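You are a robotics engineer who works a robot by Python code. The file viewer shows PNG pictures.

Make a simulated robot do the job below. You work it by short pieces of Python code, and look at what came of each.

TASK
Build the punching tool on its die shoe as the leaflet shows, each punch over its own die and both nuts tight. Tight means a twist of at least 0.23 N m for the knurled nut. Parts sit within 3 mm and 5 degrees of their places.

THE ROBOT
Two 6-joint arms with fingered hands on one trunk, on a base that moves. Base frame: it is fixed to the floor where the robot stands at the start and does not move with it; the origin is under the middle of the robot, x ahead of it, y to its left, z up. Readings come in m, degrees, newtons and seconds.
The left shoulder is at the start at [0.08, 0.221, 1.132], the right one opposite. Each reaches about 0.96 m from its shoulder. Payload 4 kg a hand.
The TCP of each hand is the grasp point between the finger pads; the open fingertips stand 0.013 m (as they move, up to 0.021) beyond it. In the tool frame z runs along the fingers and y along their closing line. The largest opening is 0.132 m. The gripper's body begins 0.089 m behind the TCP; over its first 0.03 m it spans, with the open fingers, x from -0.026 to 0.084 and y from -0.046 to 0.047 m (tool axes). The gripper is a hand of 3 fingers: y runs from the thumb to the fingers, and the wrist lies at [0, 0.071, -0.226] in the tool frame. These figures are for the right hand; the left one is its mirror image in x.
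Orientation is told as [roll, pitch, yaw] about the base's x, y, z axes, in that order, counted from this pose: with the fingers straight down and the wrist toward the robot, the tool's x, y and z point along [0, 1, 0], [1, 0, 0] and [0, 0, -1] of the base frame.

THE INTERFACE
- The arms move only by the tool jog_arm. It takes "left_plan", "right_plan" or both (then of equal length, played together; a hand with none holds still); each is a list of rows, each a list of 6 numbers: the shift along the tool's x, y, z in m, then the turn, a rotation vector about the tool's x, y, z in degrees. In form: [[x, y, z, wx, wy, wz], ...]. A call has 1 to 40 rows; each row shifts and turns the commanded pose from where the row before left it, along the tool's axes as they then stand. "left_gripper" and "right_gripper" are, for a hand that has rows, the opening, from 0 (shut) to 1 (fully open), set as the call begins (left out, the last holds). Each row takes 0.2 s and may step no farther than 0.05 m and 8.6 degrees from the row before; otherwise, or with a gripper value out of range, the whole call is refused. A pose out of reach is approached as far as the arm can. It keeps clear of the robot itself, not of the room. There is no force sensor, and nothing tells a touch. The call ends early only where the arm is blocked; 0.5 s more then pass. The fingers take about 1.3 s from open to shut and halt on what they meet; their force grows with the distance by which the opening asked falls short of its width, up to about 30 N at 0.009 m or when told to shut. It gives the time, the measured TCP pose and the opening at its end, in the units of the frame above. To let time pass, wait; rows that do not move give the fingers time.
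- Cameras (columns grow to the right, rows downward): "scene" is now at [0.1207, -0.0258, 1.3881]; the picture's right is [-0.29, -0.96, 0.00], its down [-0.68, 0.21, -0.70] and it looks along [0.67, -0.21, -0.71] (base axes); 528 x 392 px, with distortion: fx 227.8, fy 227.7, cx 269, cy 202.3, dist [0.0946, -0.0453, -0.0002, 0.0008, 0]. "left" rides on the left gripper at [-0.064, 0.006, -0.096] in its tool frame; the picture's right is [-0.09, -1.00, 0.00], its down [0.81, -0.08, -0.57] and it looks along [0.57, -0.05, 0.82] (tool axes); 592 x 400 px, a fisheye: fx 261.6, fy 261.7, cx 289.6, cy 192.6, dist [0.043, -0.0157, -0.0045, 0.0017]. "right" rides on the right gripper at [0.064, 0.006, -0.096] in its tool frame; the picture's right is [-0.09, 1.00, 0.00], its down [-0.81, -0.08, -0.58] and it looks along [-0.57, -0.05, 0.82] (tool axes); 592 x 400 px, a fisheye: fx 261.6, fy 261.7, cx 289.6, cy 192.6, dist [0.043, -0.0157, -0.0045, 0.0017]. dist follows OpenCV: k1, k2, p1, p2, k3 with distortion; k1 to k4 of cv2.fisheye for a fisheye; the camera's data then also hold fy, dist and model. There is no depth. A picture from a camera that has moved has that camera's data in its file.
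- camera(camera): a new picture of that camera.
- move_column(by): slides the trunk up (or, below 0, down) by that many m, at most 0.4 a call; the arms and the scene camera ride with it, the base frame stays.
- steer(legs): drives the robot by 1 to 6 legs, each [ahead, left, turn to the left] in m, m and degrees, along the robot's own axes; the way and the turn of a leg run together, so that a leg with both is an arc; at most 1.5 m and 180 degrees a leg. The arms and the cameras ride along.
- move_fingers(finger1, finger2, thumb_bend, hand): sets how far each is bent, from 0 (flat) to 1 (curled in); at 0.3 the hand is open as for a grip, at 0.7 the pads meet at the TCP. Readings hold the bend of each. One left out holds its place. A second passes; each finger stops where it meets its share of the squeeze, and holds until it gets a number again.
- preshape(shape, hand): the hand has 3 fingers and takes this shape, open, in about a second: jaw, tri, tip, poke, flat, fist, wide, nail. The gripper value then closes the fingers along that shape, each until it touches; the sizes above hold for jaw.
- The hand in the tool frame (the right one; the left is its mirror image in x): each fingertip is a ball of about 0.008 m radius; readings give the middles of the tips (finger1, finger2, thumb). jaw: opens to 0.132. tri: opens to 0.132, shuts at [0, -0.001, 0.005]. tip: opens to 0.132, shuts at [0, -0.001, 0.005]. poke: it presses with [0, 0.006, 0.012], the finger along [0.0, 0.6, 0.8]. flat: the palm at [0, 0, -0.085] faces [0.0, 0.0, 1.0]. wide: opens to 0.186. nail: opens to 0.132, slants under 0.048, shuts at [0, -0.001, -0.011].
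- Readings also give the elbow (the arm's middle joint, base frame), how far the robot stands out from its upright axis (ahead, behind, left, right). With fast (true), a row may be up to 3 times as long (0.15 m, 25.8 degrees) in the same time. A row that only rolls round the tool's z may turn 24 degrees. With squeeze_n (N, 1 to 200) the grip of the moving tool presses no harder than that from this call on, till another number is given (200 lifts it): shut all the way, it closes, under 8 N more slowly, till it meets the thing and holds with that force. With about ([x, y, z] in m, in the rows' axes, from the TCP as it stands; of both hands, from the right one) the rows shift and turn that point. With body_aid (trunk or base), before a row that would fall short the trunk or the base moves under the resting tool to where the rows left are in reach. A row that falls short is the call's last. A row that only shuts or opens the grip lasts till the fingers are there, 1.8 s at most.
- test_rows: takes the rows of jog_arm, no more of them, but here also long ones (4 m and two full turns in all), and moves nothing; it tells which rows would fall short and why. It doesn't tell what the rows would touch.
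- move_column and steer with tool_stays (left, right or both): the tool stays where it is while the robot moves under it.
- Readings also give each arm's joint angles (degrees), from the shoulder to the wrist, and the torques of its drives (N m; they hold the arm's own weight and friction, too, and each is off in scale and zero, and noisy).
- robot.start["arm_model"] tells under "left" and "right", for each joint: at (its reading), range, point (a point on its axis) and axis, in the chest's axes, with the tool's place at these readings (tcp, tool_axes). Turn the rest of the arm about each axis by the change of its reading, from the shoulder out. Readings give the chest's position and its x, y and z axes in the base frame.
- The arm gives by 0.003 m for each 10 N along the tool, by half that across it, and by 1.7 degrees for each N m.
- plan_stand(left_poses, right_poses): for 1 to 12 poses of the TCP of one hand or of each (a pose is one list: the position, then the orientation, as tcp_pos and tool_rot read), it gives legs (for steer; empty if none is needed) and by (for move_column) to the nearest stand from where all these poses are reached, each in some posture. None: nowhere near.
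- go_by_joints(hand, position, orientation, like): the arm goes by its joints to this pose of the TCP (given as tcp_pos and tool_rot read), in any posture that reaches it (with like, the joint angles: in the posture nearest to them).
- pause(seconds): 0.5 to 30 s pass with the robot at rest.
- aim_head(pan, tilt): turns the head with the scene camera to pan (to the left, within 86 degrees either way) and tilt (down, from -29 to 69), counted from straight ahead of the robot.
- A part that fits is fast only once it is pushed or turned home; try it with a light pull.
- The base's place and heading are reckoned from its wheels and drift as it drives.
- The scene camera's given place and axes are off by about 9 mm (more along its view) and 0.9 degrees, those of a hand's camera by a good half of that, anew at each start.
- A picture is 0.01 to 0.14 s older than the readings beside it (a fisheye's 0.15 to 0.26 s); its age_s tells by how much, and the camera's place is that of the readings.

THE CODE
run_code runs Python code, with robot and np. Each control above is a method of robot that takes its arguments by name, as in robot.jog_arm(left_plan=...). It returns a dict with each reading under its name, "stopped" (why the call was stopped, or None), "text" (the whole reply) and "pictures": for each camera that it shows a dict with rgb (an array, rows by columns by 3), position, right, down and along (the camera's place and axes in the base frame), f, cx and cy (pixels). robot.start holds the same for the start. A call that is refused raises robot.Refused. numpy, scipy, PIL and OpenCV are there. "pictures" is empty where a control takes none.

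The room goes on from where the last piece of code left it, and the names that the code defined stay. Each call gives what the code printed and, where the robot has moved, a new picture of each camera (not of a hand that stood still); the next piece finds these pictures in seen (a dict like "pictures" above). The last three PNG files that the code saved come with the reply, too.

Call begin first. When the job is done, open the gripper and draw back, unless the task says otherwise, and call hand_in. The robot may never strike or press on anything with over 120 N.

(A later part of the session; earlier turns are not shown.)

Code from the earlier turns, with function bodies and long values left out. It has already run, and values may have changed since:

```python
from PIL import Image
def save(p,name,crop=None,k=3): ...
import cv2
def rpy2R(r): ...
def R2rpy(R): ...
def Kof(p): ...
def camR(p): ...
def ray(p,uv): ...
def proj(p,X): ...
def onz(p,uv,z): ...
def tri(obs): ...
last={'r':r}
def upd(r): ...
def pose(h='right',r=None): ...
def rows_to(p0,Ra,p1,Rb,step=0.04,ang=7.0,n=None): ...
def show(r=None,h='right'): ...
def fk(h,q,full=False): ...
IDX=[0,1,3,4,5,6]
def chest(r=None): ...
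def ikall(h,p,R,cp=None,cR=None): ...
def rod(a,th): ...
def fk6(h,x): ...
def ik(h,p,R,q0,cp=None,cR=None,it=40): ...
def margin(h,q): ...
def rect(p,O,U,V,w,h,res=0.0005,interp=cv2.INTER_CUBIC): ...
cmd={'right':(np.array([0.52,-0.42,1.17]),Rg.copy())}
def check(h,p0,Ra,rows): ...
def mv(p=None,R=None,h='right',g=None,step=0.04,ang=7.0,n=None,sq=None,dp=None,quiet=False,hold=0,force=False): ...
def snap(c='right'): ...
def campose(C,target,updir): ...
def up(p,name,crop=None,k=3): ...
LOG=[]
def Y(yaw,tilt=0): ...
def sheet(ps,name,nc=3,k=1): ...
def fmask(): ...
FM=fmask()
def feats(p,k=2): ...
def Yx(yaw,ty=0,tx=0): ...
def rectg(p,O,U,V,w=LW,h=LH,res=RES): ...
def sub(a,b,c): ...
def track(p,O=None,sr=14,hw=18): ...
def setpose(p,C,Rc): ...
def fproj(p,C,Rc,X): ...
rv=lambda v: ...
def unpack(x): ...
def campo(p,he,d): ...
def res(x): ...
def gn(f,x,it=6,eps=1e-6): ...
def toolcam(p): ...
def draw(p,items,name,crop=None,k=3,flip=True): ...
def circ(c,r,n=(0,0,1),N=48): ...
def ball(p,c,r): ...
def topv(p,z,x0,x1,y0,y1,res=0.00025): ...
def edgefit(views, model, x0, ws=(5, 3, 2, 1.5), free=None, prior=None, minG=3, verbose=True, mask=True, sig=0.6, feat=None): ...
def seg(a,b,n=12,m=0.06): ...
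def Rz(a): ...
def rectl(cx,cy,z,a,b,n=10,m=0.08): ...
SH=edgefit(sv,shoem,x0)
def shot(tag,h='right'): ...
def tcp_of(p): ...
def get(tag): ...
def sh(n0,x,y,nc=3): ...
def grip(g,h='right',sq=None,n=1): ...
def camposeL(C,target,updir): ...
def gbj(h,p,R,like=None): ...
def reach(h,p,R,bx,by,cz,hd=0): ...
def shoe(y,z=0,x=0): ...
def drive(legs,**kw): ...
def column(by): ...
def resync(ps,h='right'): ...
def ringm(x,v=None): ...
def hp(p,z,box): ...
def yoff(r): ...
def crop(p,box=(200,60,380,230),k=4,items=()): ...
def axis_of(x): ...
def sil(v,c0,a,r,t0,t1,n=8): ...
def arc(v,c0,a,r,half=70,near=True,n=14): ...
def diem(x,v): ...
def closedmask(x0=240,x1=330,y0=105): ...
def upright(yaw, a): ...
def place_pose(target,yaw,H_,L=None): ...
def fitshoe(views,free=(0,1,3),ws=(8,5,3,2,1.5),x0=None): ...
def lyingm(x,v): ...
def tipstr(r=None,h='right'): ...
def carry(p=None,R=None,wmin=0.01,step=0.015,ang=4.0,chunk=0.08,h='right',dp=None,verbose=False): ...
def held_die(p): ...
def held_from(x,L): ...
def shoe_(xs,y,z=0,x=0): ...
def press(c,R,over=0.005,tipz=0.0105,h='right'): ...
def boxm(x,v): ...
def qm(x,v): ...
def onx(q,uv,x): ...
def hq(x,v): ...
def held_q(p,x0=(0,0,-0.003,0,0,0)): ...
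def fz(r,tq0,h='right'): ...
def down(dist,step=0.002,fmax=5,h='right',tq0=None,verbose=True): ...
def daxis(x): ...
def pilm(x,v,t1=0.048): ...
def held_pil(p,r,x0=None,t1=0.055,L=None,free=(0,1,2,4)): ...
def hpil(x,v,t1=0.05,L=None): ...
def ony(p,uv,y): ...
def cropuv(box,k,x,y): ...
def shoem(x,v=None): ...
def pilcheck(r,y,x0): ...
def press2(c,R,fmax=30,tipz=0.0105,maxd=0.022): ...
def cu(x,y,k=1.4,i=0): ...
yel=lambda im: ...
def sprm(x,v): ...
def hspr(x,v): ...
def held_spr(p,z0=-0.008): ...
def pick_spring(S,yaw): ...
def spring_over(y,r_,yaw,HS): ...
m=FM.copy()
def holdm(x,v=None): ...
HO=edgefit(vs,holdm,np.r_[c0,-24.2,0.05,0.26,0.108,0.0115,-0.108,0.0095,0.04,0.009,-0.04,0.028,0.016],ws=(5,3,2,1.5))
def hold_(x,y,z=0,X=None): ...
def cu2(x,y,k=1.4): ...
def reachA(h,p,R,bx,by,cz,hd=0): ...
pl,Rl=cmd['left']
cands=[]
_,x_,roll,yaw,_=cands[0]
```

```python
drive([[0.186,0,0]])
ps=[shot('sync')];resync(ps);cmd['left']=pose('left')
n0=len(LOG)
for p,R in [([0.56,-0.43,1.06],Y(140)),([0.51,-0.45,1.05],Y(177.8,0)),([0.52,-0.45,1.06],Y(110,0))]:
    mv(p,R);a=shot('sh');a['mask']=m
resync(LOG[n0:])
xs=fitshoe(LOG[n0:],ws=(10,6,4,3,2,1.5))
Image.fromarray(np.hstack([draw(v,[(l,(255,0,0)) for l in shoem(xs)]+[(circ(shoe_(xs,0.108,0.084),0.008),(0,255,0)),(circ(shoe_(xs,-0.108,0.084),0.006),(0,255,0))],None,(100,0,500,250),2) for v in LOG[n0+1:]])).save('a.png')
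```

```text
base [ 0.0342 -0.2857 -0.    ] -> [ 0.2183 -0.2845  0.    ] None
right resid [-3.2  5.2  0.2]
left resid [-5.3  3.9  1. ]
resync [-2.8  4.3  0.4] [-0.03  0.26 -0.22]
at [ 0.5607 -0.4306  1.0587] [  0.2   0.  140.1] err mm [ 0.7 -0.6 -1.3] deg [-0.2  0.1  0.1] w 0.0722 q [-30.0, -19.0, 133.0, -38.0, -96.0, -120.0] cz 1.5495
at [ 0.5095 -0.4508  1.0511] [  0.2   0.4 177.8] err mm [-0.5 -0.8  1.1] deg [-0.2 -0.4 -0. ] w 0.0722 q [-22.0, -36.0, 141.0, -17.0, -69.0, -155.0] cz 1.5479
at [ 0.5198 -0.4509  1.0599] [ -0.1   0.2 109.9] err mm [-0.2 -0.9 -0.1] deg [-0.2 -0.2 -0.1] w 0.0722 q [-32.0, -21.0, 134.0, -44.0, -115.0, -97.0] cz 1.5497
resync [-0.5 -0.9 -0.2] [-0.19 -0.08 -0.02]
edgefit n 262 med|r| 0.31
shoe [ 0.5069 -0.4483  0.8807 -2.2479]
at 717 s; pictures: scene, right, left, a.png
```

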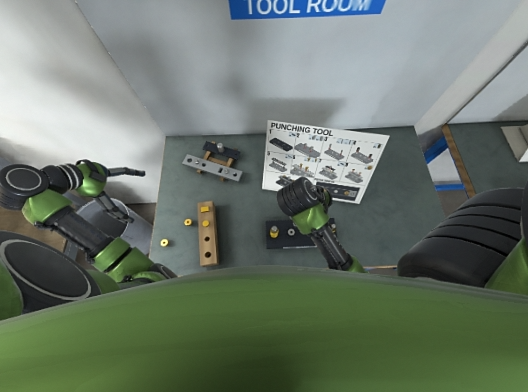

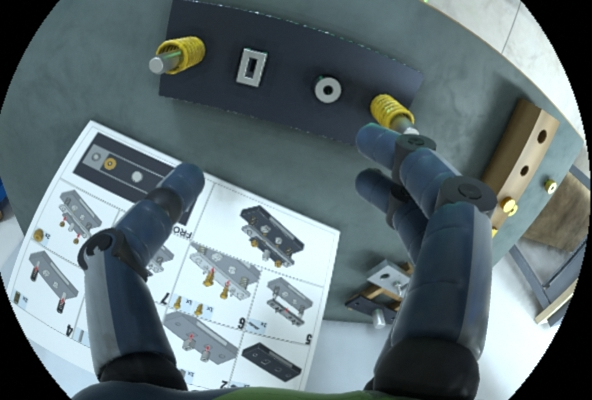

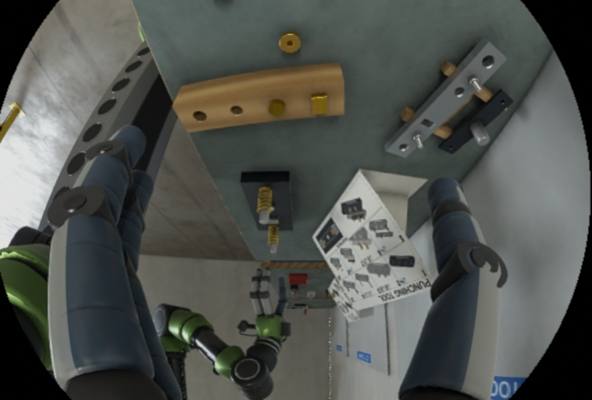

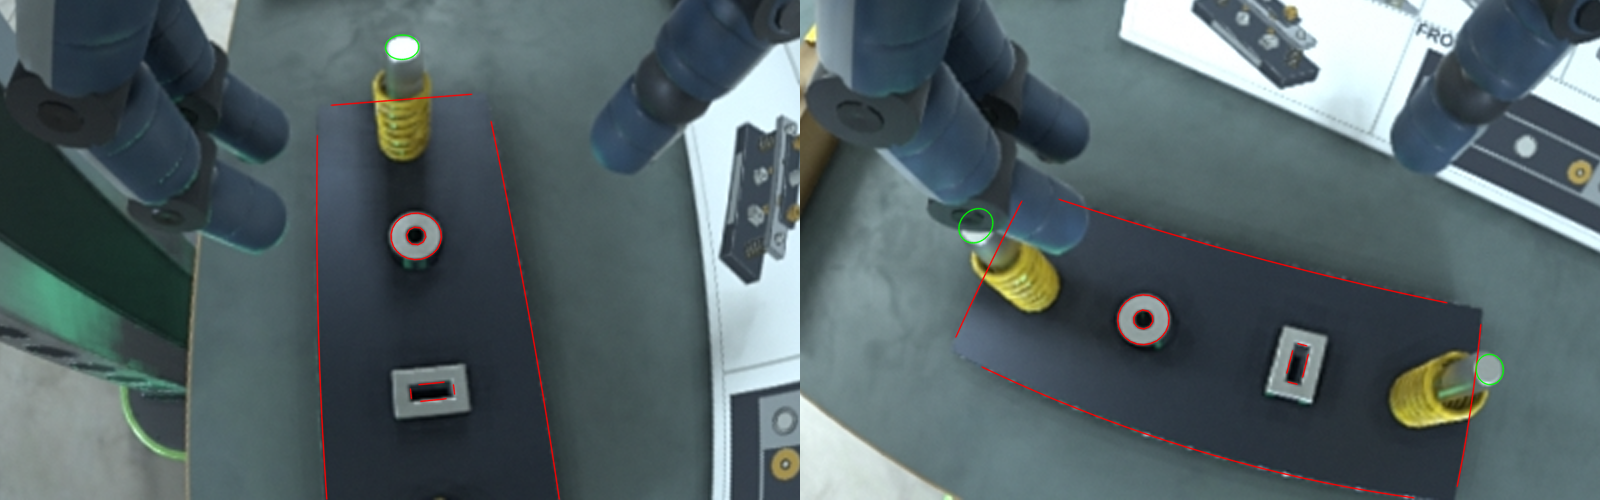

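```python
SH[:2]=xs[:2];SH[3]=xs[3]
mv([0.70,-0.22,1.13],Y(150));column(-0.13)
HO[:2]+=[-0.0035,0.003]
n0=len(LOG)
R=Y(180+HO[3])
for p in ([HO[0],HO[1],0.96],[HO[0],HO[1],0.915]):
    mv(p,R,g=0.52);a=shot('hp2');a['mask']=m
resync(LOG[n0:])
HO=edgefit(LOG[n0:],holdm,HO,ws=(8,5,3,2,1.5),free=[0,1,3]);print(HO[:4])
draw(a,[(l,(255,0,0)) for l in holdm(HO)],'a.png',(100,0,500,330),3)
```

```text
Traceback (most recent call last):
  File "code96", line 3, in <module>
    mv([0.70,-0.22,1.13],Y(150));column(-0.13)
    ~~^^^^^^^^^^^^^^^^^^^^^^^^^^
  File "code11", line 23, in mv
    if q is None and not force: raise Exception('path unreachable')
                                ^^^^^^^^^^^^^^^^^^^^^^^^^^^^^^^^^^^
Exception: path unreachable
at 717 s; pictures: none, as the robot has not moved
```

```python
mv([0.56,-0.43,1.05],Y(140));mv([0.70,-0.25,1.08],Y(155));mv([0.78,-0.16,1.11],Y(155));column(-0.13)
HO[:2]+=[-0.0035,0.003]
n0=len(LOG)
R=Y(180+HO[3])
for p in ([HO[0],HO[1],0.96],[HO[0],HO[1],0.915]):
    mv(p,R,g=0.52);a=shot('hp2');a['mask']=m
resync(LOG[n0:])
HO=edgefit(LOG[n0:],holdm,HO,ws=(8,5,3,2,1.5),free=[0,1,3]);print(HO[:4])
draw(a,[(l,(255,0,0)) for l in holdm(HO)],'a.png',(100,0,500,330),3)
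```

```text
at [ 0.5612 -0.4289  1.0504] [  0.   -0.3 140.1] err mm [1.2 1.1 0.4] deg [0.2 0.2 0.1] w 0.0722 q [-30.0, -19.0, 132.0, -37.0, -95.0, -119.0] cz 1.5497
at [ 0.7008 -0.2494  1.081 ] [ -0.2   0.2 154.8] err mm [0.8 0.6 1. ] deg [ 0.1 -0.3 -0.2] w 0.0722 q [-40.0, 12.0, 104.0, -36.0, -95.0, -125.0] cz 1.5497
at [ 0.7799 -0.159   1.1087] [ -0.1   0.1 154.8] err mm [-0.1  1.  -1.3] deg [ 0.  -0.1 -0.2] w 0.0722 q [-42.0, 31.0, 80.0, -36.0, -92.0, -121.0] cz 1.549
right resid [-0.7  1.   1.6]
left resid [-0.2  0.5  0. ]
[0.2195, -0.2828, 1.4193] None
at [ 0.8295 -0.0969  0.9624] [  0.   -0.3 156. ] err mm [-2.   0.3  2.4] deg [0.1 0.3 0.2] w 0.0691 q [-43.0, 46.0, 52.0, -36.0, -81.0, -112.0] cz 1.4195
at [ 0.8315 -0.0971  0.916 ] [ -0.1  -0.3 156. ] err mm [-0.   0.1  1. ] deg [0.2 0.2 0.2] w 0.0691 q [-43.0, 47.0, 42.0, -38.0, -74.0, -107.0] cz 1.4196
resync [-1.1  0.1  0.7] [0.29 0.2  0.23]
edgefit n 216 med|r| 0.35
[  0.8331  -0.0988   0.8856 -24.1927]
at 727 s; pictures: scene, right, left, a.png
```

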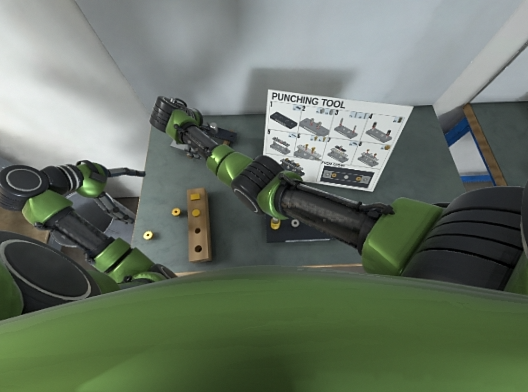

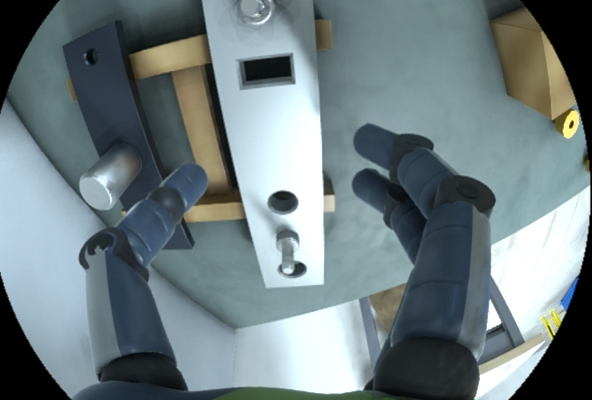

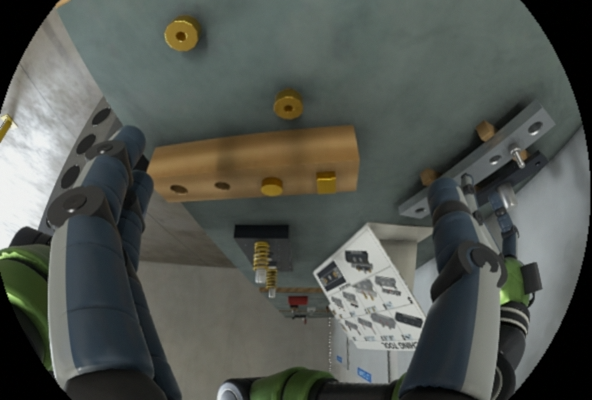

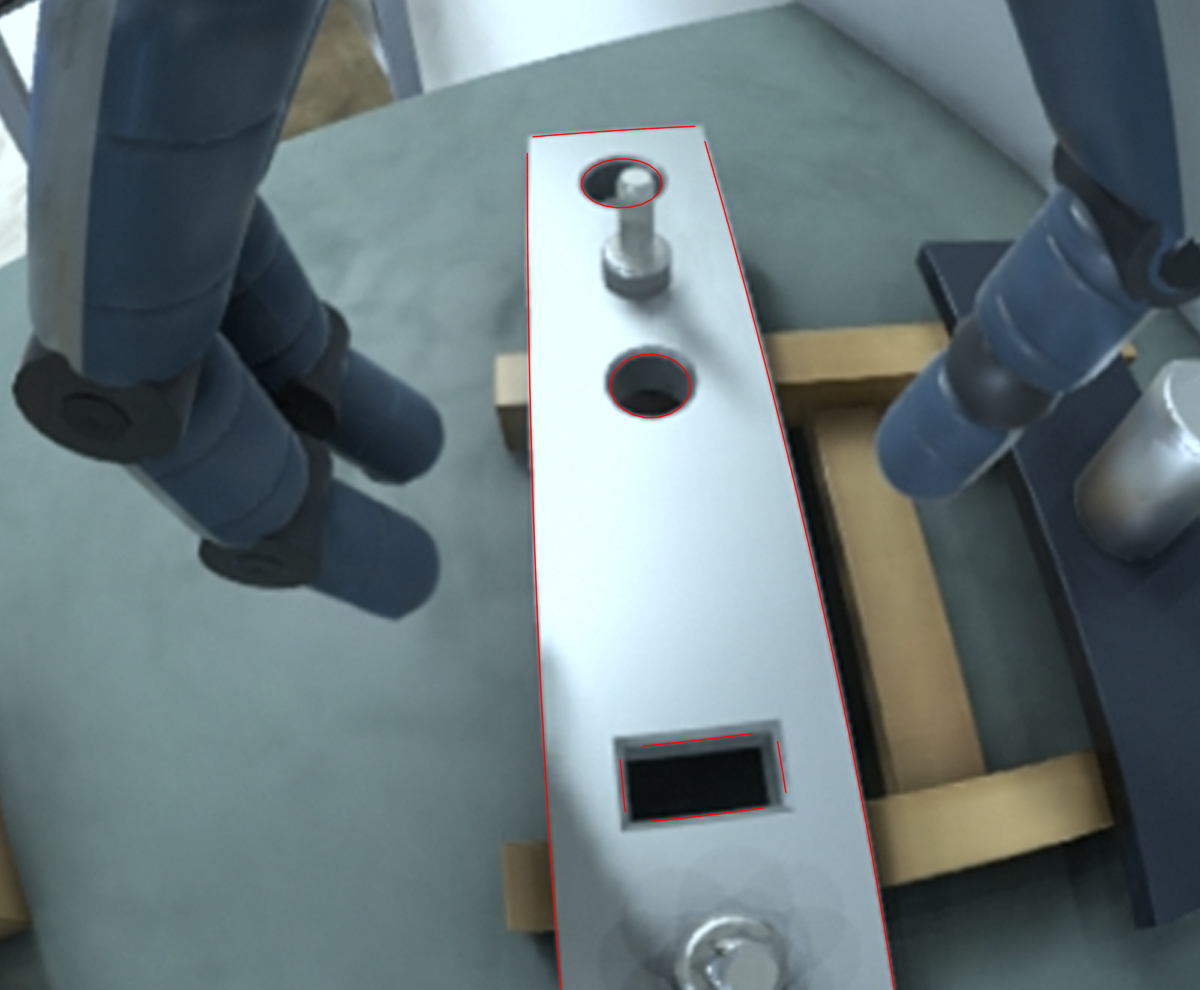

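```python
R=Y(180+HO[3]);c=np.array([HO[0],HO[1],0.8812])
mv(c+[0,0,0.02],R,g=0.49);mv(c,R,step=0.005);a=shot('pre')
def hh(x,v):
    R=rv(x[3:6]);w,l=HO[4],HO[5]
    # tool frame: the plate's left end points along -x, its top face is at z = 0
    ls=[seg([-l/2,s*w/2,0],[-0.025,s*w/2,0],20,0.03) for s in (1,-1)]+[seg([0.028,s*w/2,0],[0.062,s*w/2,0],12,0.03) for s in (1,-1)]+[seg([-l/2,-w/2,0],[-l/2,w/2,0],8),circ([-0.040,0,0],0.0092,N=20)]+rectl(0.04,0,0,0.0152,0.0276,5,0.15)
    return [l_@R.T+x[:3] for l_ in ls]
def held_hold(p,x0=(0,0,-0.0045,0,0,0),ws=(5,3,2,1.5)):
    q=toolcam(p);q['mask']=None
    x=edgefit([q],hh,x0,ws=ws,minG=2,verbose=False);print(p['tag'],(x[:3]*1000).round(1),np.degrees(x[3:6]).round(2));return x,q
xp,q=held_hold(a);tq0=a['tq']
grip(0,sq=30);print(tipstr());b=shot('c');x,_=held_hold(b)
mv(dp=[0,0,0.004],step=0.002);c_=shot('l');print(tipstr(),fz(last['r'],tq0));x,q2=held_hold(c_)
mv(dp=[0,0,0.004],step=0.002);upd(robot.pause(seconds=3));c_=shot('l2');print(tipstr(),fz(last['r'],tq0));x,q2=held_hold(c_)
Image.fromarray(np.hstack([crop(q,(170,0,400,330),3,[(l,(255,0,0)) for l in hh(xp,q)]),crop(q2,(170,0,400,330),3,[(l,(255,0,0)) for l in hh(x,q2)])])).save('a.png')
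```

```text
at [ 0.8325 -0.0983  0.9005] [  0.1   0.2 155.4] err mm [-0.6  0.5 -0.7] deg [-0.2 -0.1 -0.4] w 0.064 q [-43.0, 48.0, 37.0, -39.0, -72.0, -104.0] cz 1.4195
at [ 0.8329 -0.0991  0.8813] [  0.1   0.2 155.4] err mm [-0.2 -0.3  0.1] deg [-0.2 -0.1 -0.4] w 0.064 q [-43.0, 50.0, 30.0, -40.0, -68.0, -100.0] cz 1.4195
pre [-0.4  0.4 -4.4] [ 1.17 -0.31 -0.28]
t732.3 w45.6 [[12.2, 31.2, 4.9], [-12.0, 30.5, 4.7], [-0.5, -29.1, 2.3]]
c [-0.4  0.6 -5.1] [ 0.56 -0.19 -0.23]
at [ 0.832  -0.0983  0.8806] [  0.3   0.1 155.4] err mm [-1.1  0.5 -4.6] deg [-0.3  0.  -0.4] w 0.0456 q [-43.0, 49.0, 31.0, -40.0, -68.0, -101.0] cz 1.4201
t734.3 w45.5 [[12.2, 31.2, 4.9], [-12.0, 30.5, 4.7], [-0.3, -28.6, 3.1]] -14.468717236252186
l [-0.3  0.6 -4.7] [ 0.28 -0.25 -0.22]
at [ 0.8328 -0.0987  0.8852] [  0.    0.3 155.4] err mm [-0.3  0.1 -4. ] deg [-0.1 -0.3 -0.4] w 0.0455 q [-43.0, 49.0, 33.0, -40.0, -69.0, -102.0] cz 1.4202
t738.8 w45.5 [[12.2, 31.2, 4.9], [-12.0, 30.5, 4.7], [-0.3, -28.6, 3.1]] -14.988070677959756
l2 [-0.3  0.6 -4.5] [ 0.49 -0.79 -0.25]
at 739 s; pictures: scene, right, a.png
```

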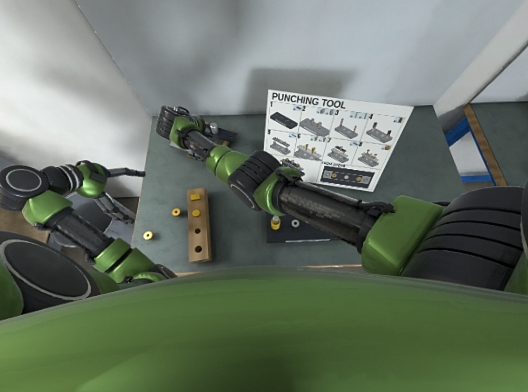

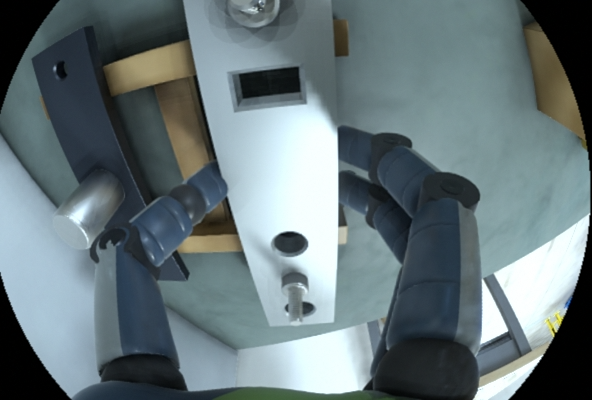

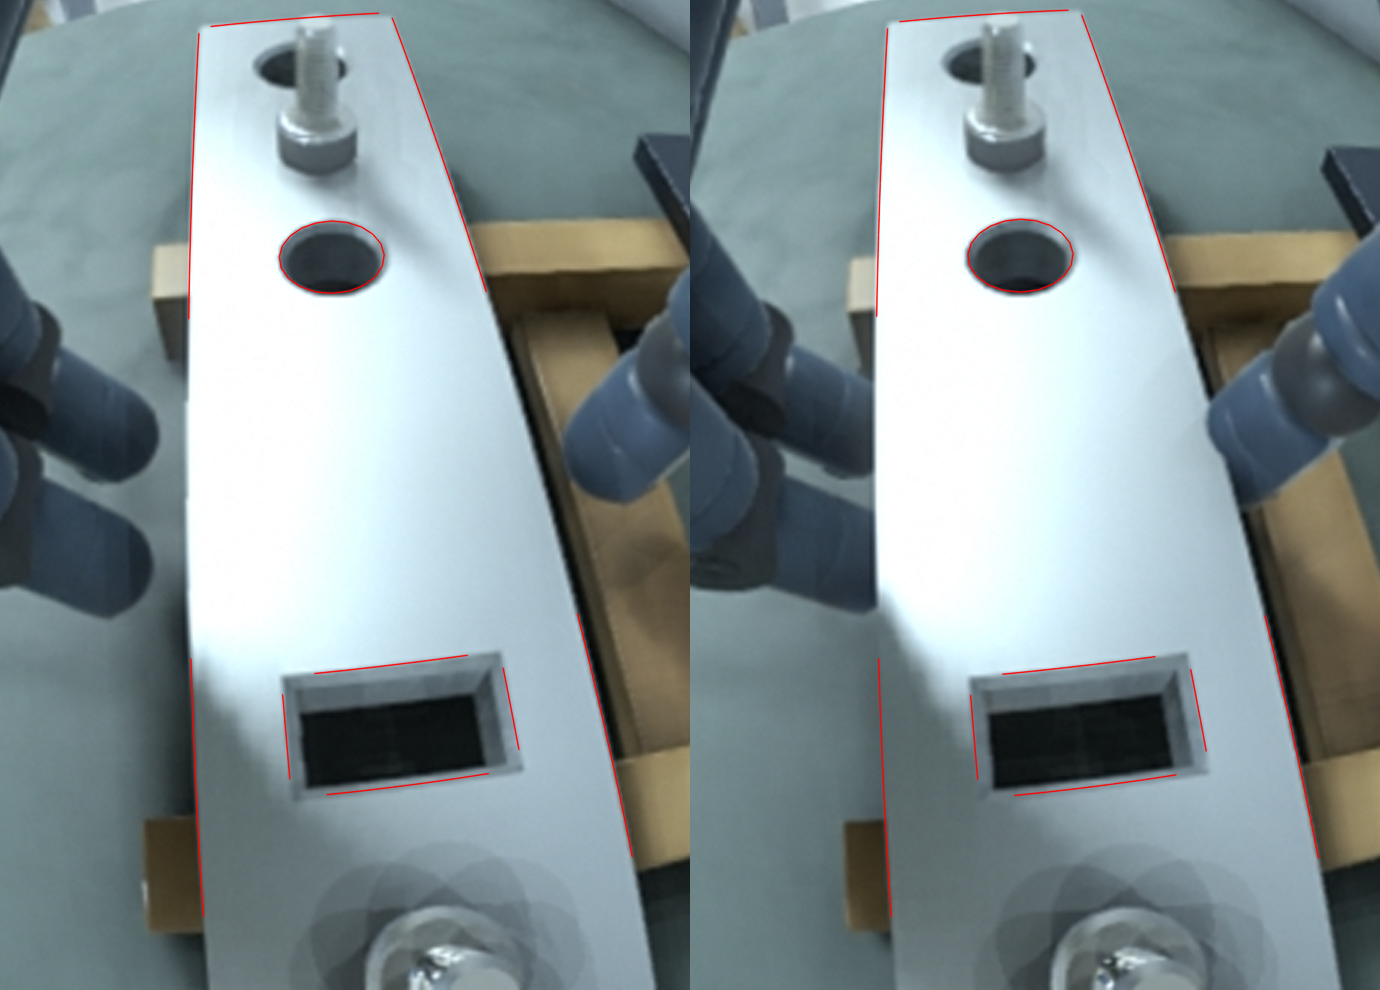

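```python
for i in range(3):
    upd(robot.pause(seconds=5));x,_=held_hold(shot('w%d'%i),x)
for i in range(2):
    mv(dp=[-0.012,0.005,0.006],step=0.005,quiet=True);mv(dp=[0.012,-0.005,-0.006],step=0.005,quiet=True);x,_=held_hold(shot('m%d'%i),x);print(tipstr())
```

```text
w0 [-0.3  0.5 -4.5] [ 0.29 -0.75 -0.23]
w1 [-0.5 -0.3 -4.3] [-0.37  0.18 -0.21]
w2 [-0.4 -0.2 -4.1] [ 0.34 -0.13 -0.22]
m0 [-0.4 -0.2 -4.2] [ 0.48 -0.19 -0.23]
t758.0 w44.9 [[11.6, 30.0, 5.0], [-11.5, 29.6, 5.0], [-0.1, -29.9, 3.9]]
m1 [-0.4 -0.2 -4. ] [ 0.55 -0.28 -0.2 ]
t760.6 w44.9 [[11.6, 30.0, 5.0], [-11.5, 29.6, 5.0], [-0.1, -29.9, 3.9]]
at 761 s; pictures: scene, right
```

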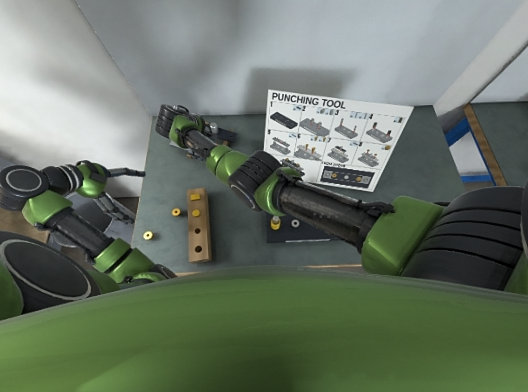

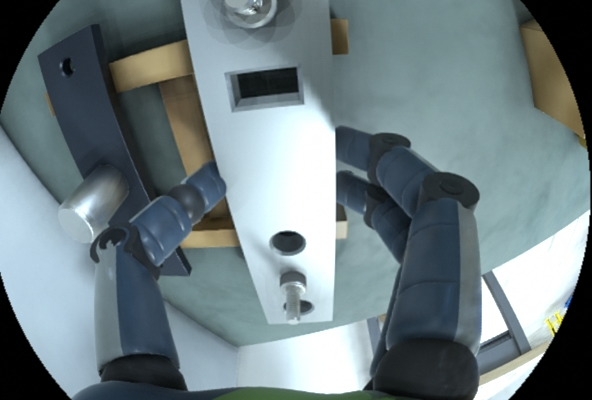

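```python
def chk(tag):
    global HX
    HX,q=held_hold(shot(tag),HX);print('   ',tipstr())
    if HX[2]>-0.001 or abs(HX[4])>0.05: raise Exception('plate slipping')
HX=x.copy()
grip(0,sq=200);chk('sq200')
carry([HO[0]-0.01,HO[1],0.94],step=0.006,wmin=0.035);chk('up')
carry([0.72,-0.15,0.94],Y(160),step=0.01,ang=2,wmin=0.035,chunk=0.2);chk('a')
carry([0.63,-0.32,0.94],Y(174),step=0.01,ang=2,wmin=0.035,chunk=0.2);chk('b')
```

```text
sq200 [-0.5 -0.2 -3.8] [ 1.19 -0.32 -0.21]
    t761.4 w44.9 [[11.6, 30.0, 5.0], [-11.5, 29.6, 5.0], [-0.1, -29.9, 3.9]]
at [ 0.8217 -0.0984  0.9391] [  0.1   0.3 155.4] err mm [-1.4  0.4 -0.9] deg [-0.2 -0.2 -0.4] w 0.0449 q [-44.0, 44.0, 51.0, -38.0, -80.0, -110.0] cz 1.4202
   t763.6 w44.9 [[11.6, 30.0, 5.0], [-11.5, 29.6, 5.0], [-0.1, -29.9, 3.9]]
up [ 0.  -0.3 -3.7] [ 0.23 -0.34 -0.2 ]
    t764.1 w44.9 [[11.6, 30.0, 5.0], [-11.5, 29.6, 5.0], [-0.1, -29.9, 3.9]]
at [ 0.7198 -0.1493  0.9387] [  0.1   0.  159.6] err mm [-0.2  0.7 -1.3] deg [-0.1  0.  -0.4] w 0.0449 q [-47.0, 23.0, 86.0, -37.0, -91.0, -119.0] cz 1.4206
   t767.8 w44.9 [[11.6, 30.0, 5.0], [-11.5, 29.6, 5.0], [-0.1, -29.9, 3.9]]
a [-0.5 -0.2 -3.5] [ 1.34 -0.57 -0.22]
    t768.3 w44.9 [[11.6, 30.0, 5.0], [-11.5, 29.6, 5.0], [-0.1, -29.9, 3.9]]
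at [ 0.6277 -0.3186  0.939 ] [  0.2  -0.2 173.6] err mm [-2.3  1.4 -1. ] deg [-0.2  0.2 -0.4] w 0.0448 q [-37.0, -5.0, 122.0, -26.0, -86.0, -142.0] cz 1.4198
   t772.8 w44.8 [[11.6, 30.0, 5.0], [-11.5, 29.6, 5.0], [-0.1, -29.9, 3.9]]
b [-0.5 -0.2 -3.4] [ 1.08 -0.56 -0.19]
    t773.3 w44.8 [[11.6, 30.0, 5.0], [-11.5, 29.6, 5.0], [-0.1, -29.9, 3.9]]
at 773 s; pictures: scene, right
```

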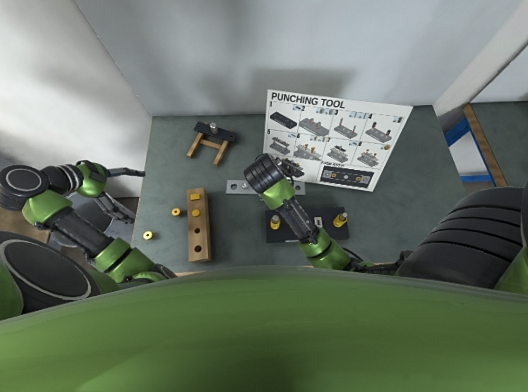

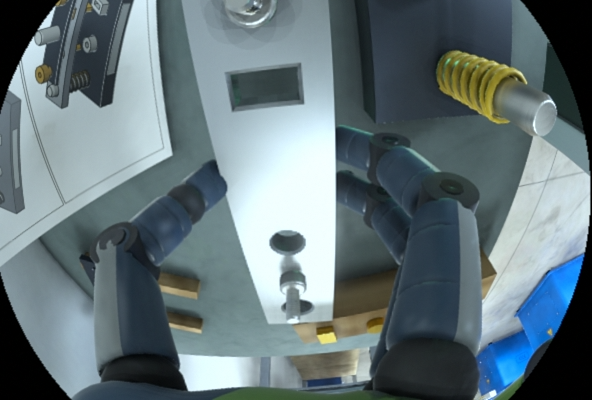

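```python
r=upd(robot.move_column(by=0.07,tool_stays='right'));print(r['stopped'],pose()[0]-cmd['right'][0]);cmd['left']=pose('left')
carry([0.62,-0.44,0.94],Y(177.8),step=0.01,ang=2,wmin=0.035,chunk=0.2)
column(0.065);chk('c')
def plate_pose(target,yaw,HX):
    # tool pose that puts the plate's top centre at target, level, at the given yaw
    Rp=rv([HX[3]*0.0,HX[4],HX[5]]);R=Y(yaw)@Rp.T;return np.array(target)-R@HX[:3],R
p,R=plate_pose(shoe(0,0.084+0.016+0.022),180+SH[3],HX);carry(p,R,step=0.008,ang=2,wmin=0.035,chunk=0.2);chk('over')
a=LOG[-1];mk=FM.copy();cv2.fillPoly(mk,[np.array([(160,0),(350,0),(345,110),(490,180),(490,400),(80,400),(80,230),(190,150)],np.int32)],0);a['mask']=mk
def sidem(x,v):
    R=Rz(x[3]);ls=[seg([s*x[4]/2,-0.06,0],[s*x[4]/2,0.135,0],30,0) for s in (1,-1)]+[seg([-x[4]/2,x[5]/2,0],[x[4]/2,x[5]/2,0],20,0.02)]
    return [l@R.T+x[:3] for l in ls]
xs=edgefit([a],sidem,SH,ws=(5,3,2,1.5),free=[0,3]);print(xs[:4])
pt,Rt=tcp_of(a);Rp=Rt@rv(HX[3:6]);cpl=pt+Rt@HX[:3]
for sgn in (1,-1): print('hole - pillar',(cpl+Rp@[-0.108*sgn,0,0.016]-shoe_(xs,0.108*sgn,0.084))*1000)
draw(a,[(l,(255,0,0)) for l in sidem(xs,a)]+[(circ(shoe_(xs,0.108,0.084),0.008),(0,255,0))],'a.png',(100,0,500,340),3)
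```

```text
None [-0.002  -0.0004 -0.0019]
at [ 0.6188 -0.4401  0.9396] [  0.3   0.1 177.5] err mm [-1.2 -0.1 -0.4] deg [-0.3 -0.1 -0.3] w 0.0448 q [-16.0, -18.0, 122.0, -13.0, -65.0, -161.0] cz 1.4879
   t778.9 w44.8 [[11.6, 30.0, 5.0], [-11.5, 29.6, 5.0], [-0.1, -29.9, 3.9]]
right resid [-1.3  1.1 -1.9]
left resid [-1.1 -1.5 -0.3]
[0.2186, -0.284, 1.5514] None
c [-0.3 -0.2 -3.3] [ 0.21 -0.83 -0.13]
    t780.7 w44.9 [[11.6, 30.0, 5.0], [-11.5, 29.6, 5.0], [-0.1, -29.9, 3.9]]
at [ 0.5057 -0.4467  0.9965] [  0.8   0.1 177.5] err mm [-1.   2.  -2.9] deg [ 0.  -0.1 -0.1] w 0.0448 q [-25.0, -36.0, 132.0, -21.0, -60.0, -148.0] cz 1.5522
   t784.2 w44.8 [[11.6, 30.0, 5.0], [-11.5, 29.6, 5.0], [-0.1, -29.9, 3.9]]
over [ 1.5 -0.4 -3.7] [-1.72 -1.27 -0.15]
    t784.7 w44.8 [[11.6, 30.0, 5.0], [-11.5, 29.6, 5.0], [-0.1, -29.9, 3.9]]
numpy/_core/fromnumeric.py:3860: RuntimeWarning: Mean of empty slice.
  return _methods._mean(a, axis=axis, dtype=dtype,
numpy/_core/_methods.py:144: RuntimeWarning: invalid value encountered in scalar divide
  ret = ret.dtype.type(ret / rcount)
edgefit n 0 med|r| nan
[ 0.5081 -0.4483  0.8807  1.4239]
hole - pillar [ 4.5714 -1.102  20.0685]
hole - pillar [-9.3084 -0.9949 18.4591]
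at 785 s; pictures: scene, right, left, a.png
```

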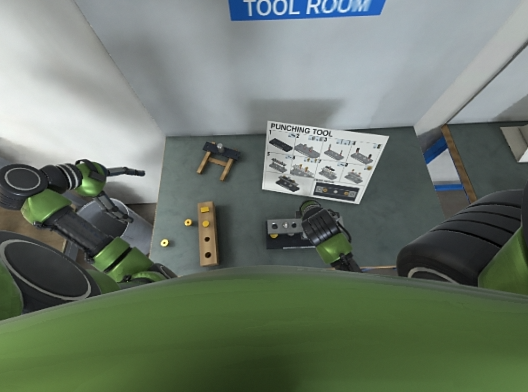

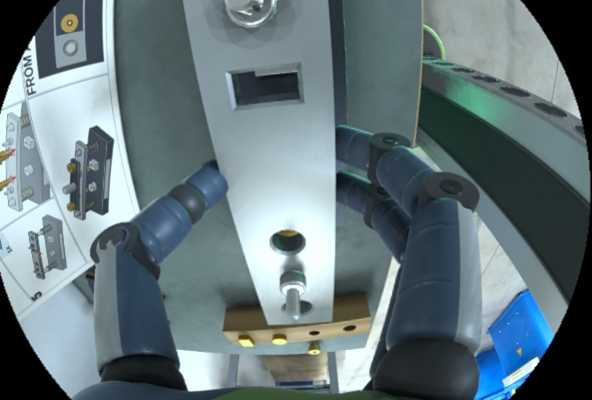

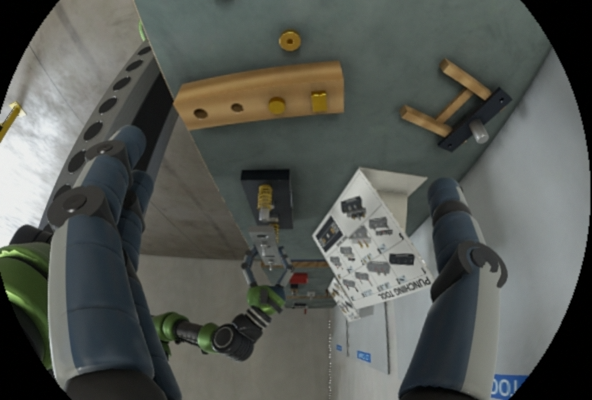

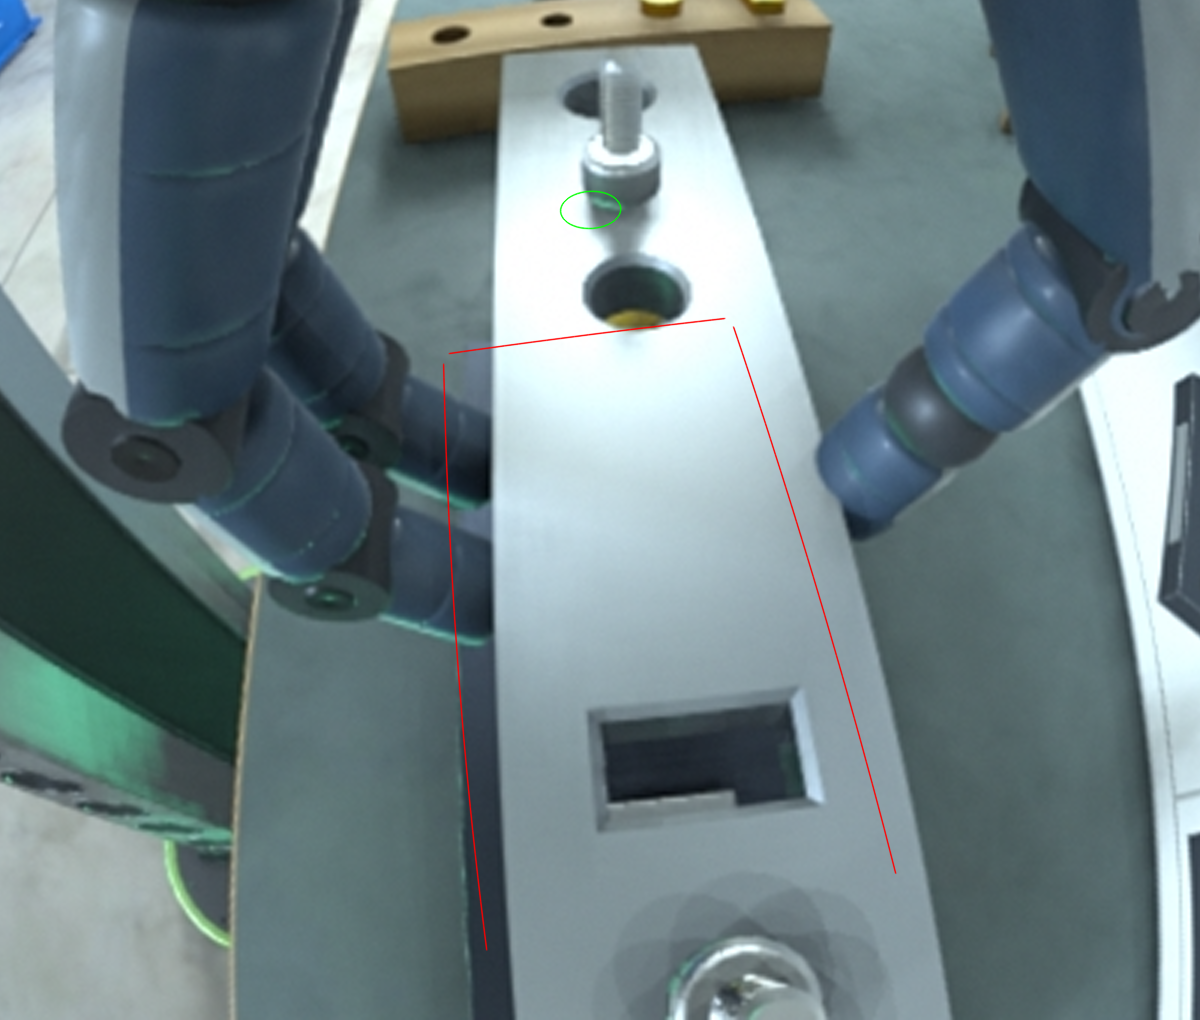

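```python
HXg=np.array([-0.0004,-0.0003,-0.0033,0,np.radians(-0.9),np.radians(-0.16)])
def hoff(a,X):
    pt,Rt=tcp_of(a);Rp=Rt@rv(X[3:6]);cpl=pt+Rt@X[:3]
    o=[cpl+Rp@[-0.108*sgn,0,0.016]-shoe(0.108*sgn,0.084) for sgn in (1,-1)];print('  L',(o[0]*1000).round(1),'R',(o[1]*1000).round(1));return np.array(o)
o1=hoff(a,HXg)
mv(dp=[0.0007,-0.0016,-0.008],step=0.004);HX=HXg.copy();chk('o2');o2=hoff(LOG[-1],HXg)
mv(dp=[0,0,-0.006],step=0.003);HX=HXg.copy();chk('o3');o3=hoff(LOG[-1],HXg)
Lp=shot('Lp','left');draw(Lp,[],'a.png',(215,160,325,300),7)
```

```text
L [-0.7  0.8 18.9] R [-0.7  0.8 18.7]
at [ 0.5068 -0.4496  0.989 ] [  0.8   0.1 177.5] err mm [-0.6  0.7 -2.4] deg [ 0.  -0.1 -0.1] w 0.0448 q [-24.0, -36.0, 131.0, -21.0, -59.0, -148.0] cz 1.5522
o2 [ 0.8 -0.3 -3.2] [-0.15 -1.13 -0.11]
    t786.3 w44.8 [[11.6, 30.0, 5.0], [-11.5, 29.6, 5.0], [-0.1, -29.9, 3.9]]
  L [-0.3 -1.5 11.6] R [-0.6 -1.5 11.1]
at [ 0.5066 -0.4484  0.9828] [  0.8   0.1 177.5] err mm [-0.8  1.9 -2.6] deg [ 0.  -0.1 -0.1] w 0.0448 q [-24.0, -36.0, 130.0, -21.0, -58.0, -148.0] cz 1.5522
o3 [-0.4 -0.2 -3.1] [ 0.47 -1.01 -0.09]
    t787.8 w44.8 [[11.6, 30.0, 5.0], [-11.5, 29.6, 5.0], [-0.1, -29.9, 3.9]]
  L [-0.1 -0.8  6. ] R [-0.3 -0.8  5.7]
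at 788 s; pictures: scene, right, a.png
```

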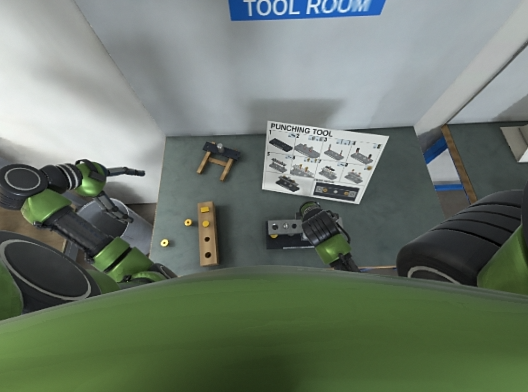

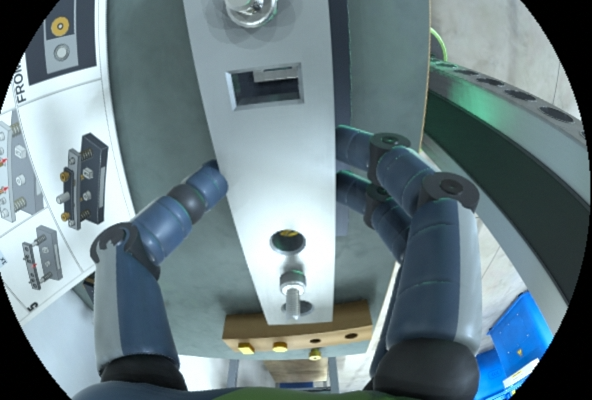

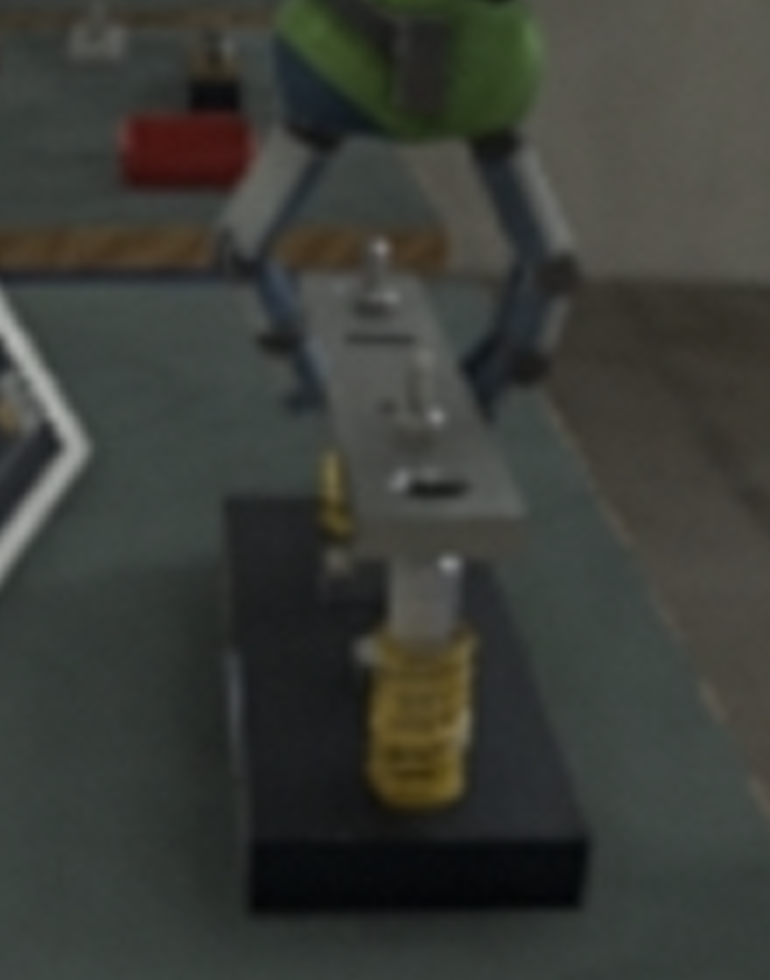

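```python
mv(dp=[0.0003,0.0008,-0.002])
z0=cmd['right'][0][2]
ok,tq=down(0.012,0.002,fmax=5);HX=HXg.copy();chk('d1');hoff(LOG[-1],HX)
if ok and abs(HX[4]-HXg[4])<0.015:
    ok,_=down(0.028,0.002,fmax=10,tq0=tq);chk('d2');hoff(LOG[-1],HX)
print(ok,z0-cmd['right'][0][2])
Lp=shot('Lp','left');draw(Lp,[],'a.png',(215,160,325,300),7)
```

```text
at [ 0.5064 -0.4496  0.9814] [  0.8   0.1 177.5] err mm [-1.3 -0.1 -2. ] deg [ 0.  -0.1 -0.1] w 0.0448 q [-24.0, -36.0, 129.0, -21.0, -58.0, -148.0] cz 1.5522
  down [(0.9814, -2.3, 0.6), (0.9794, -2.1, -0.0), (0.9774, -1.6, 0.4), (0.9754, -1.7, 0.8), (0.9734, -2.1, -0.5), (0.9714, -1.5, -0.0)] t793.0 w44.9 [[11.6, 30.0, 5.0], [-11.5, 29.6, 5.0], [-0.1, -29.9, 3.9]]
d1 [-0.4 -0.3 -3.1] [-0.15 -1.4  -0.09]
    t793.5 w44.9 [[11.6, 30.0, 5.0], [-11.5, 29.6, 5.0], [-0.1, -29.9, 3.9]]
  L [ 0.1 -0.7 -7. ] R [-0.3 -0.7 -9.2]
  down [(0.9694, -2.5, 0.2), (0.9674, -2.6, 1.2), (0.9654, -2.0, -0.5), (0.9634, -2.0, 0.6), (0.9614, -1.3, 1.7), (0.9594, -2.8, 0.3), (0.9574, -1.6, 0.4), (0.9554, -2.0, 1.5), (0.9534, -2.1, 0.3), (0.9514, -1.6, 0.1), (0.9494, -1.2, 5.2), (0.9474, 0.5, 9.0), (0.9454, 2.9, 13.5)] t801.4 w44.9 [[11.6, 30.0, 5.0], [-11.5, 29.6, 5.0], [-0.1, -29.9, 3.9]]
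d2 [ 1.6 -0.4 -4. ] [-0.57 -1.14 -0.09]
    t801.9 w44.9 [[11.6, 30.0, 5.0], [-11.5, 29.6, 5.0], [-0.1, -29.9, 3.9]]
  L [  0.6  -1.8 -27.9] R [  0.1  -1.8 -28.9]
False 0.038000000000000034
at 802 s; pictures: scene, right, a.png
```

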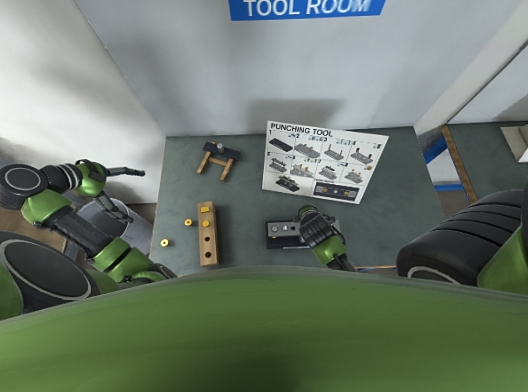

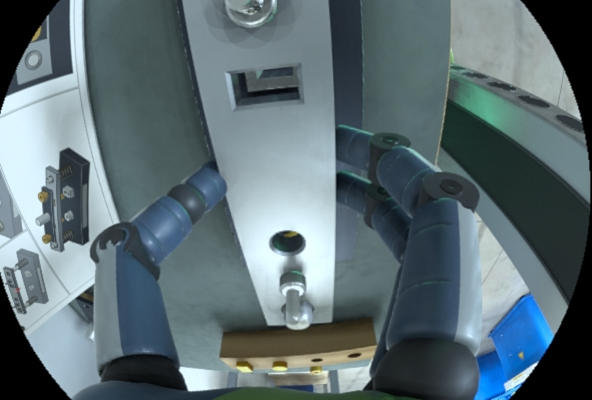

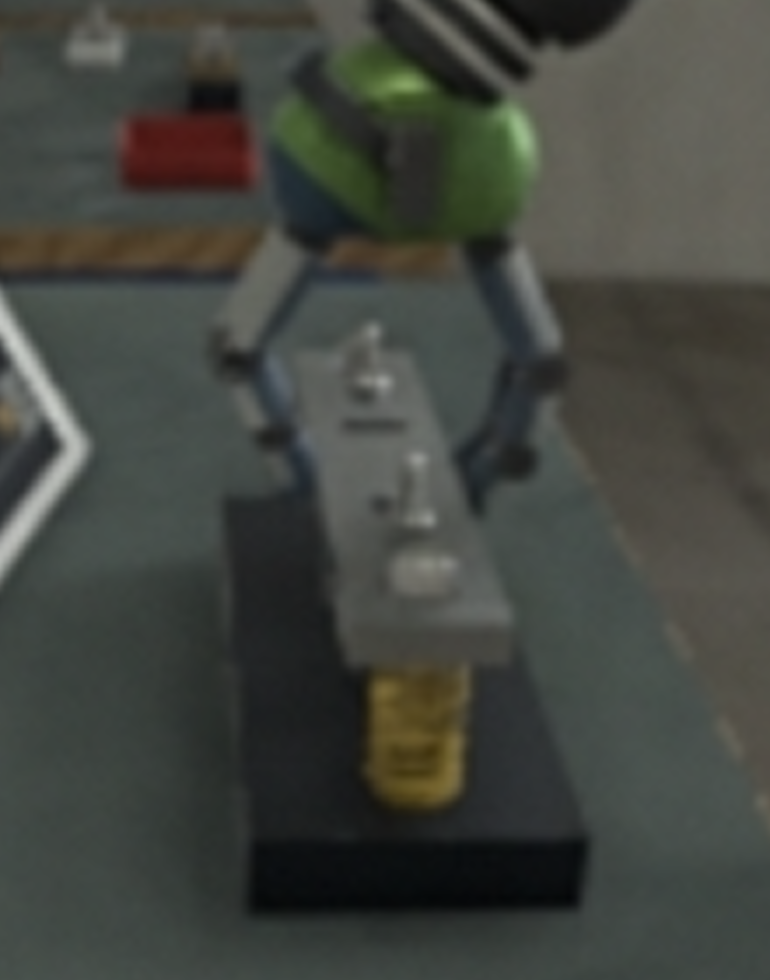

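```python
grip(0.37);grip(0.5);mv(dp=[0,0,0.06],step=0.015);a=shot('pl1');a['mask']=m
mv(shoe(0.0,0.17,-0.0),Y(130));b=shot('pl2');b['mask']=m
resync([a,b])
HA=HO.copy();HA[:4]=np.r_[SH[:2],0.951,SH[3]]
HA=edgefit([a,b],holdm,HA,ws=(5,3,2,1.5),free=[0,1,2,3]);print(HA[:4],SH[:4])
draw(b,[(l,(255,0,0)) for l in holdm(HA)],'b.png',(60,0,500,240),3)
mv([0.55,-0.25,1.05],Y(160))
n0=len(LOG)
for p,R in [([0.60,-0.10,0.99],Y(150)),([0.58,-0.10,0.96],Y(178,-35)),([0.57,-0.078,0.945],Y(178))]:
    mv(p,R,g=0.36);shot('pu')
resync(LOG[n0:])
sheet(LOG[n0:],'a.png')
```

```text
at [ 0.5057 -0.4501  1.0024] [  0.9   0.2 177.5] err mm [-2.  -0.6 -3. ] deg [-0.1 -0.2 -0.1] w 0.0656 q [-24.0, -37.0, 133.0, -20.0, -61.0, -150.0] cz 1.5528
at [ 0.5063 -0.4484  1.0491] [ -0.1   0.5 129.5] err mm [-0.6 -0.1 -1.6] deg [-0.3 -0.4 -0.5] w 0.0656 q [-35.0, -27.0, 136.0, -41.0, -101.0, -106.0] cz 1.5528
resync [-0.8 -0.3 -2.6] [-0.19 -0.21 -0.25]
edgefit n 196 med|r| 0.39
[ 0.5074 -0.4497  0.9513 -2.7611] [ 0.5069 -0.4483  0.8807 -2.2479]
at [ 0.5495 -0.2493  1.0515] [  0.4   0.1 160. ] err mm [-0.5  0.7  1.5] deg [-0.4  0.  -0. ] w 0.0656 q [-56.0, -5.0, 118.0, -40.0, -100.0, -115.0] cz 1.5524
at [ 0.5981 -0.0988  0.9902] [ -0.1  -0.2 149.8] err mm [-1.9  1.2  0.2] deg [ 0.2  0.1 -0.2] w 0.0461 q [-61.0, 19.0, 79.0, -40.0, -97.0, -94.0] cz 1.5524
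at [ 0.5785 -0.0997  0.9597] [-35.2  -0.3 177.9] err mm [-1.5  0.3 -0.3] deg [ 0.2  0.3 -0.1] w 0.0464 q [-53.0, -5.0, 97.0, -23.0, -45.0, -102.0] cz 1.5518
at [ 0.5676 -0.0787  0.9448] [ -0.3   0.  178. ] err mm [-2.4 -0.7 -0.2] deg [ 0.3 -0.   0. ] w 0.0464 q [-65.0, 14.0, 78.0, -37.0, -77.0, -109.0] cz 1.5518
resync [-1.3  0.9  0. ] [ 0.19  0.18 -0.08]
at 818 s; pictures: scene, right, b.png, a.png
```

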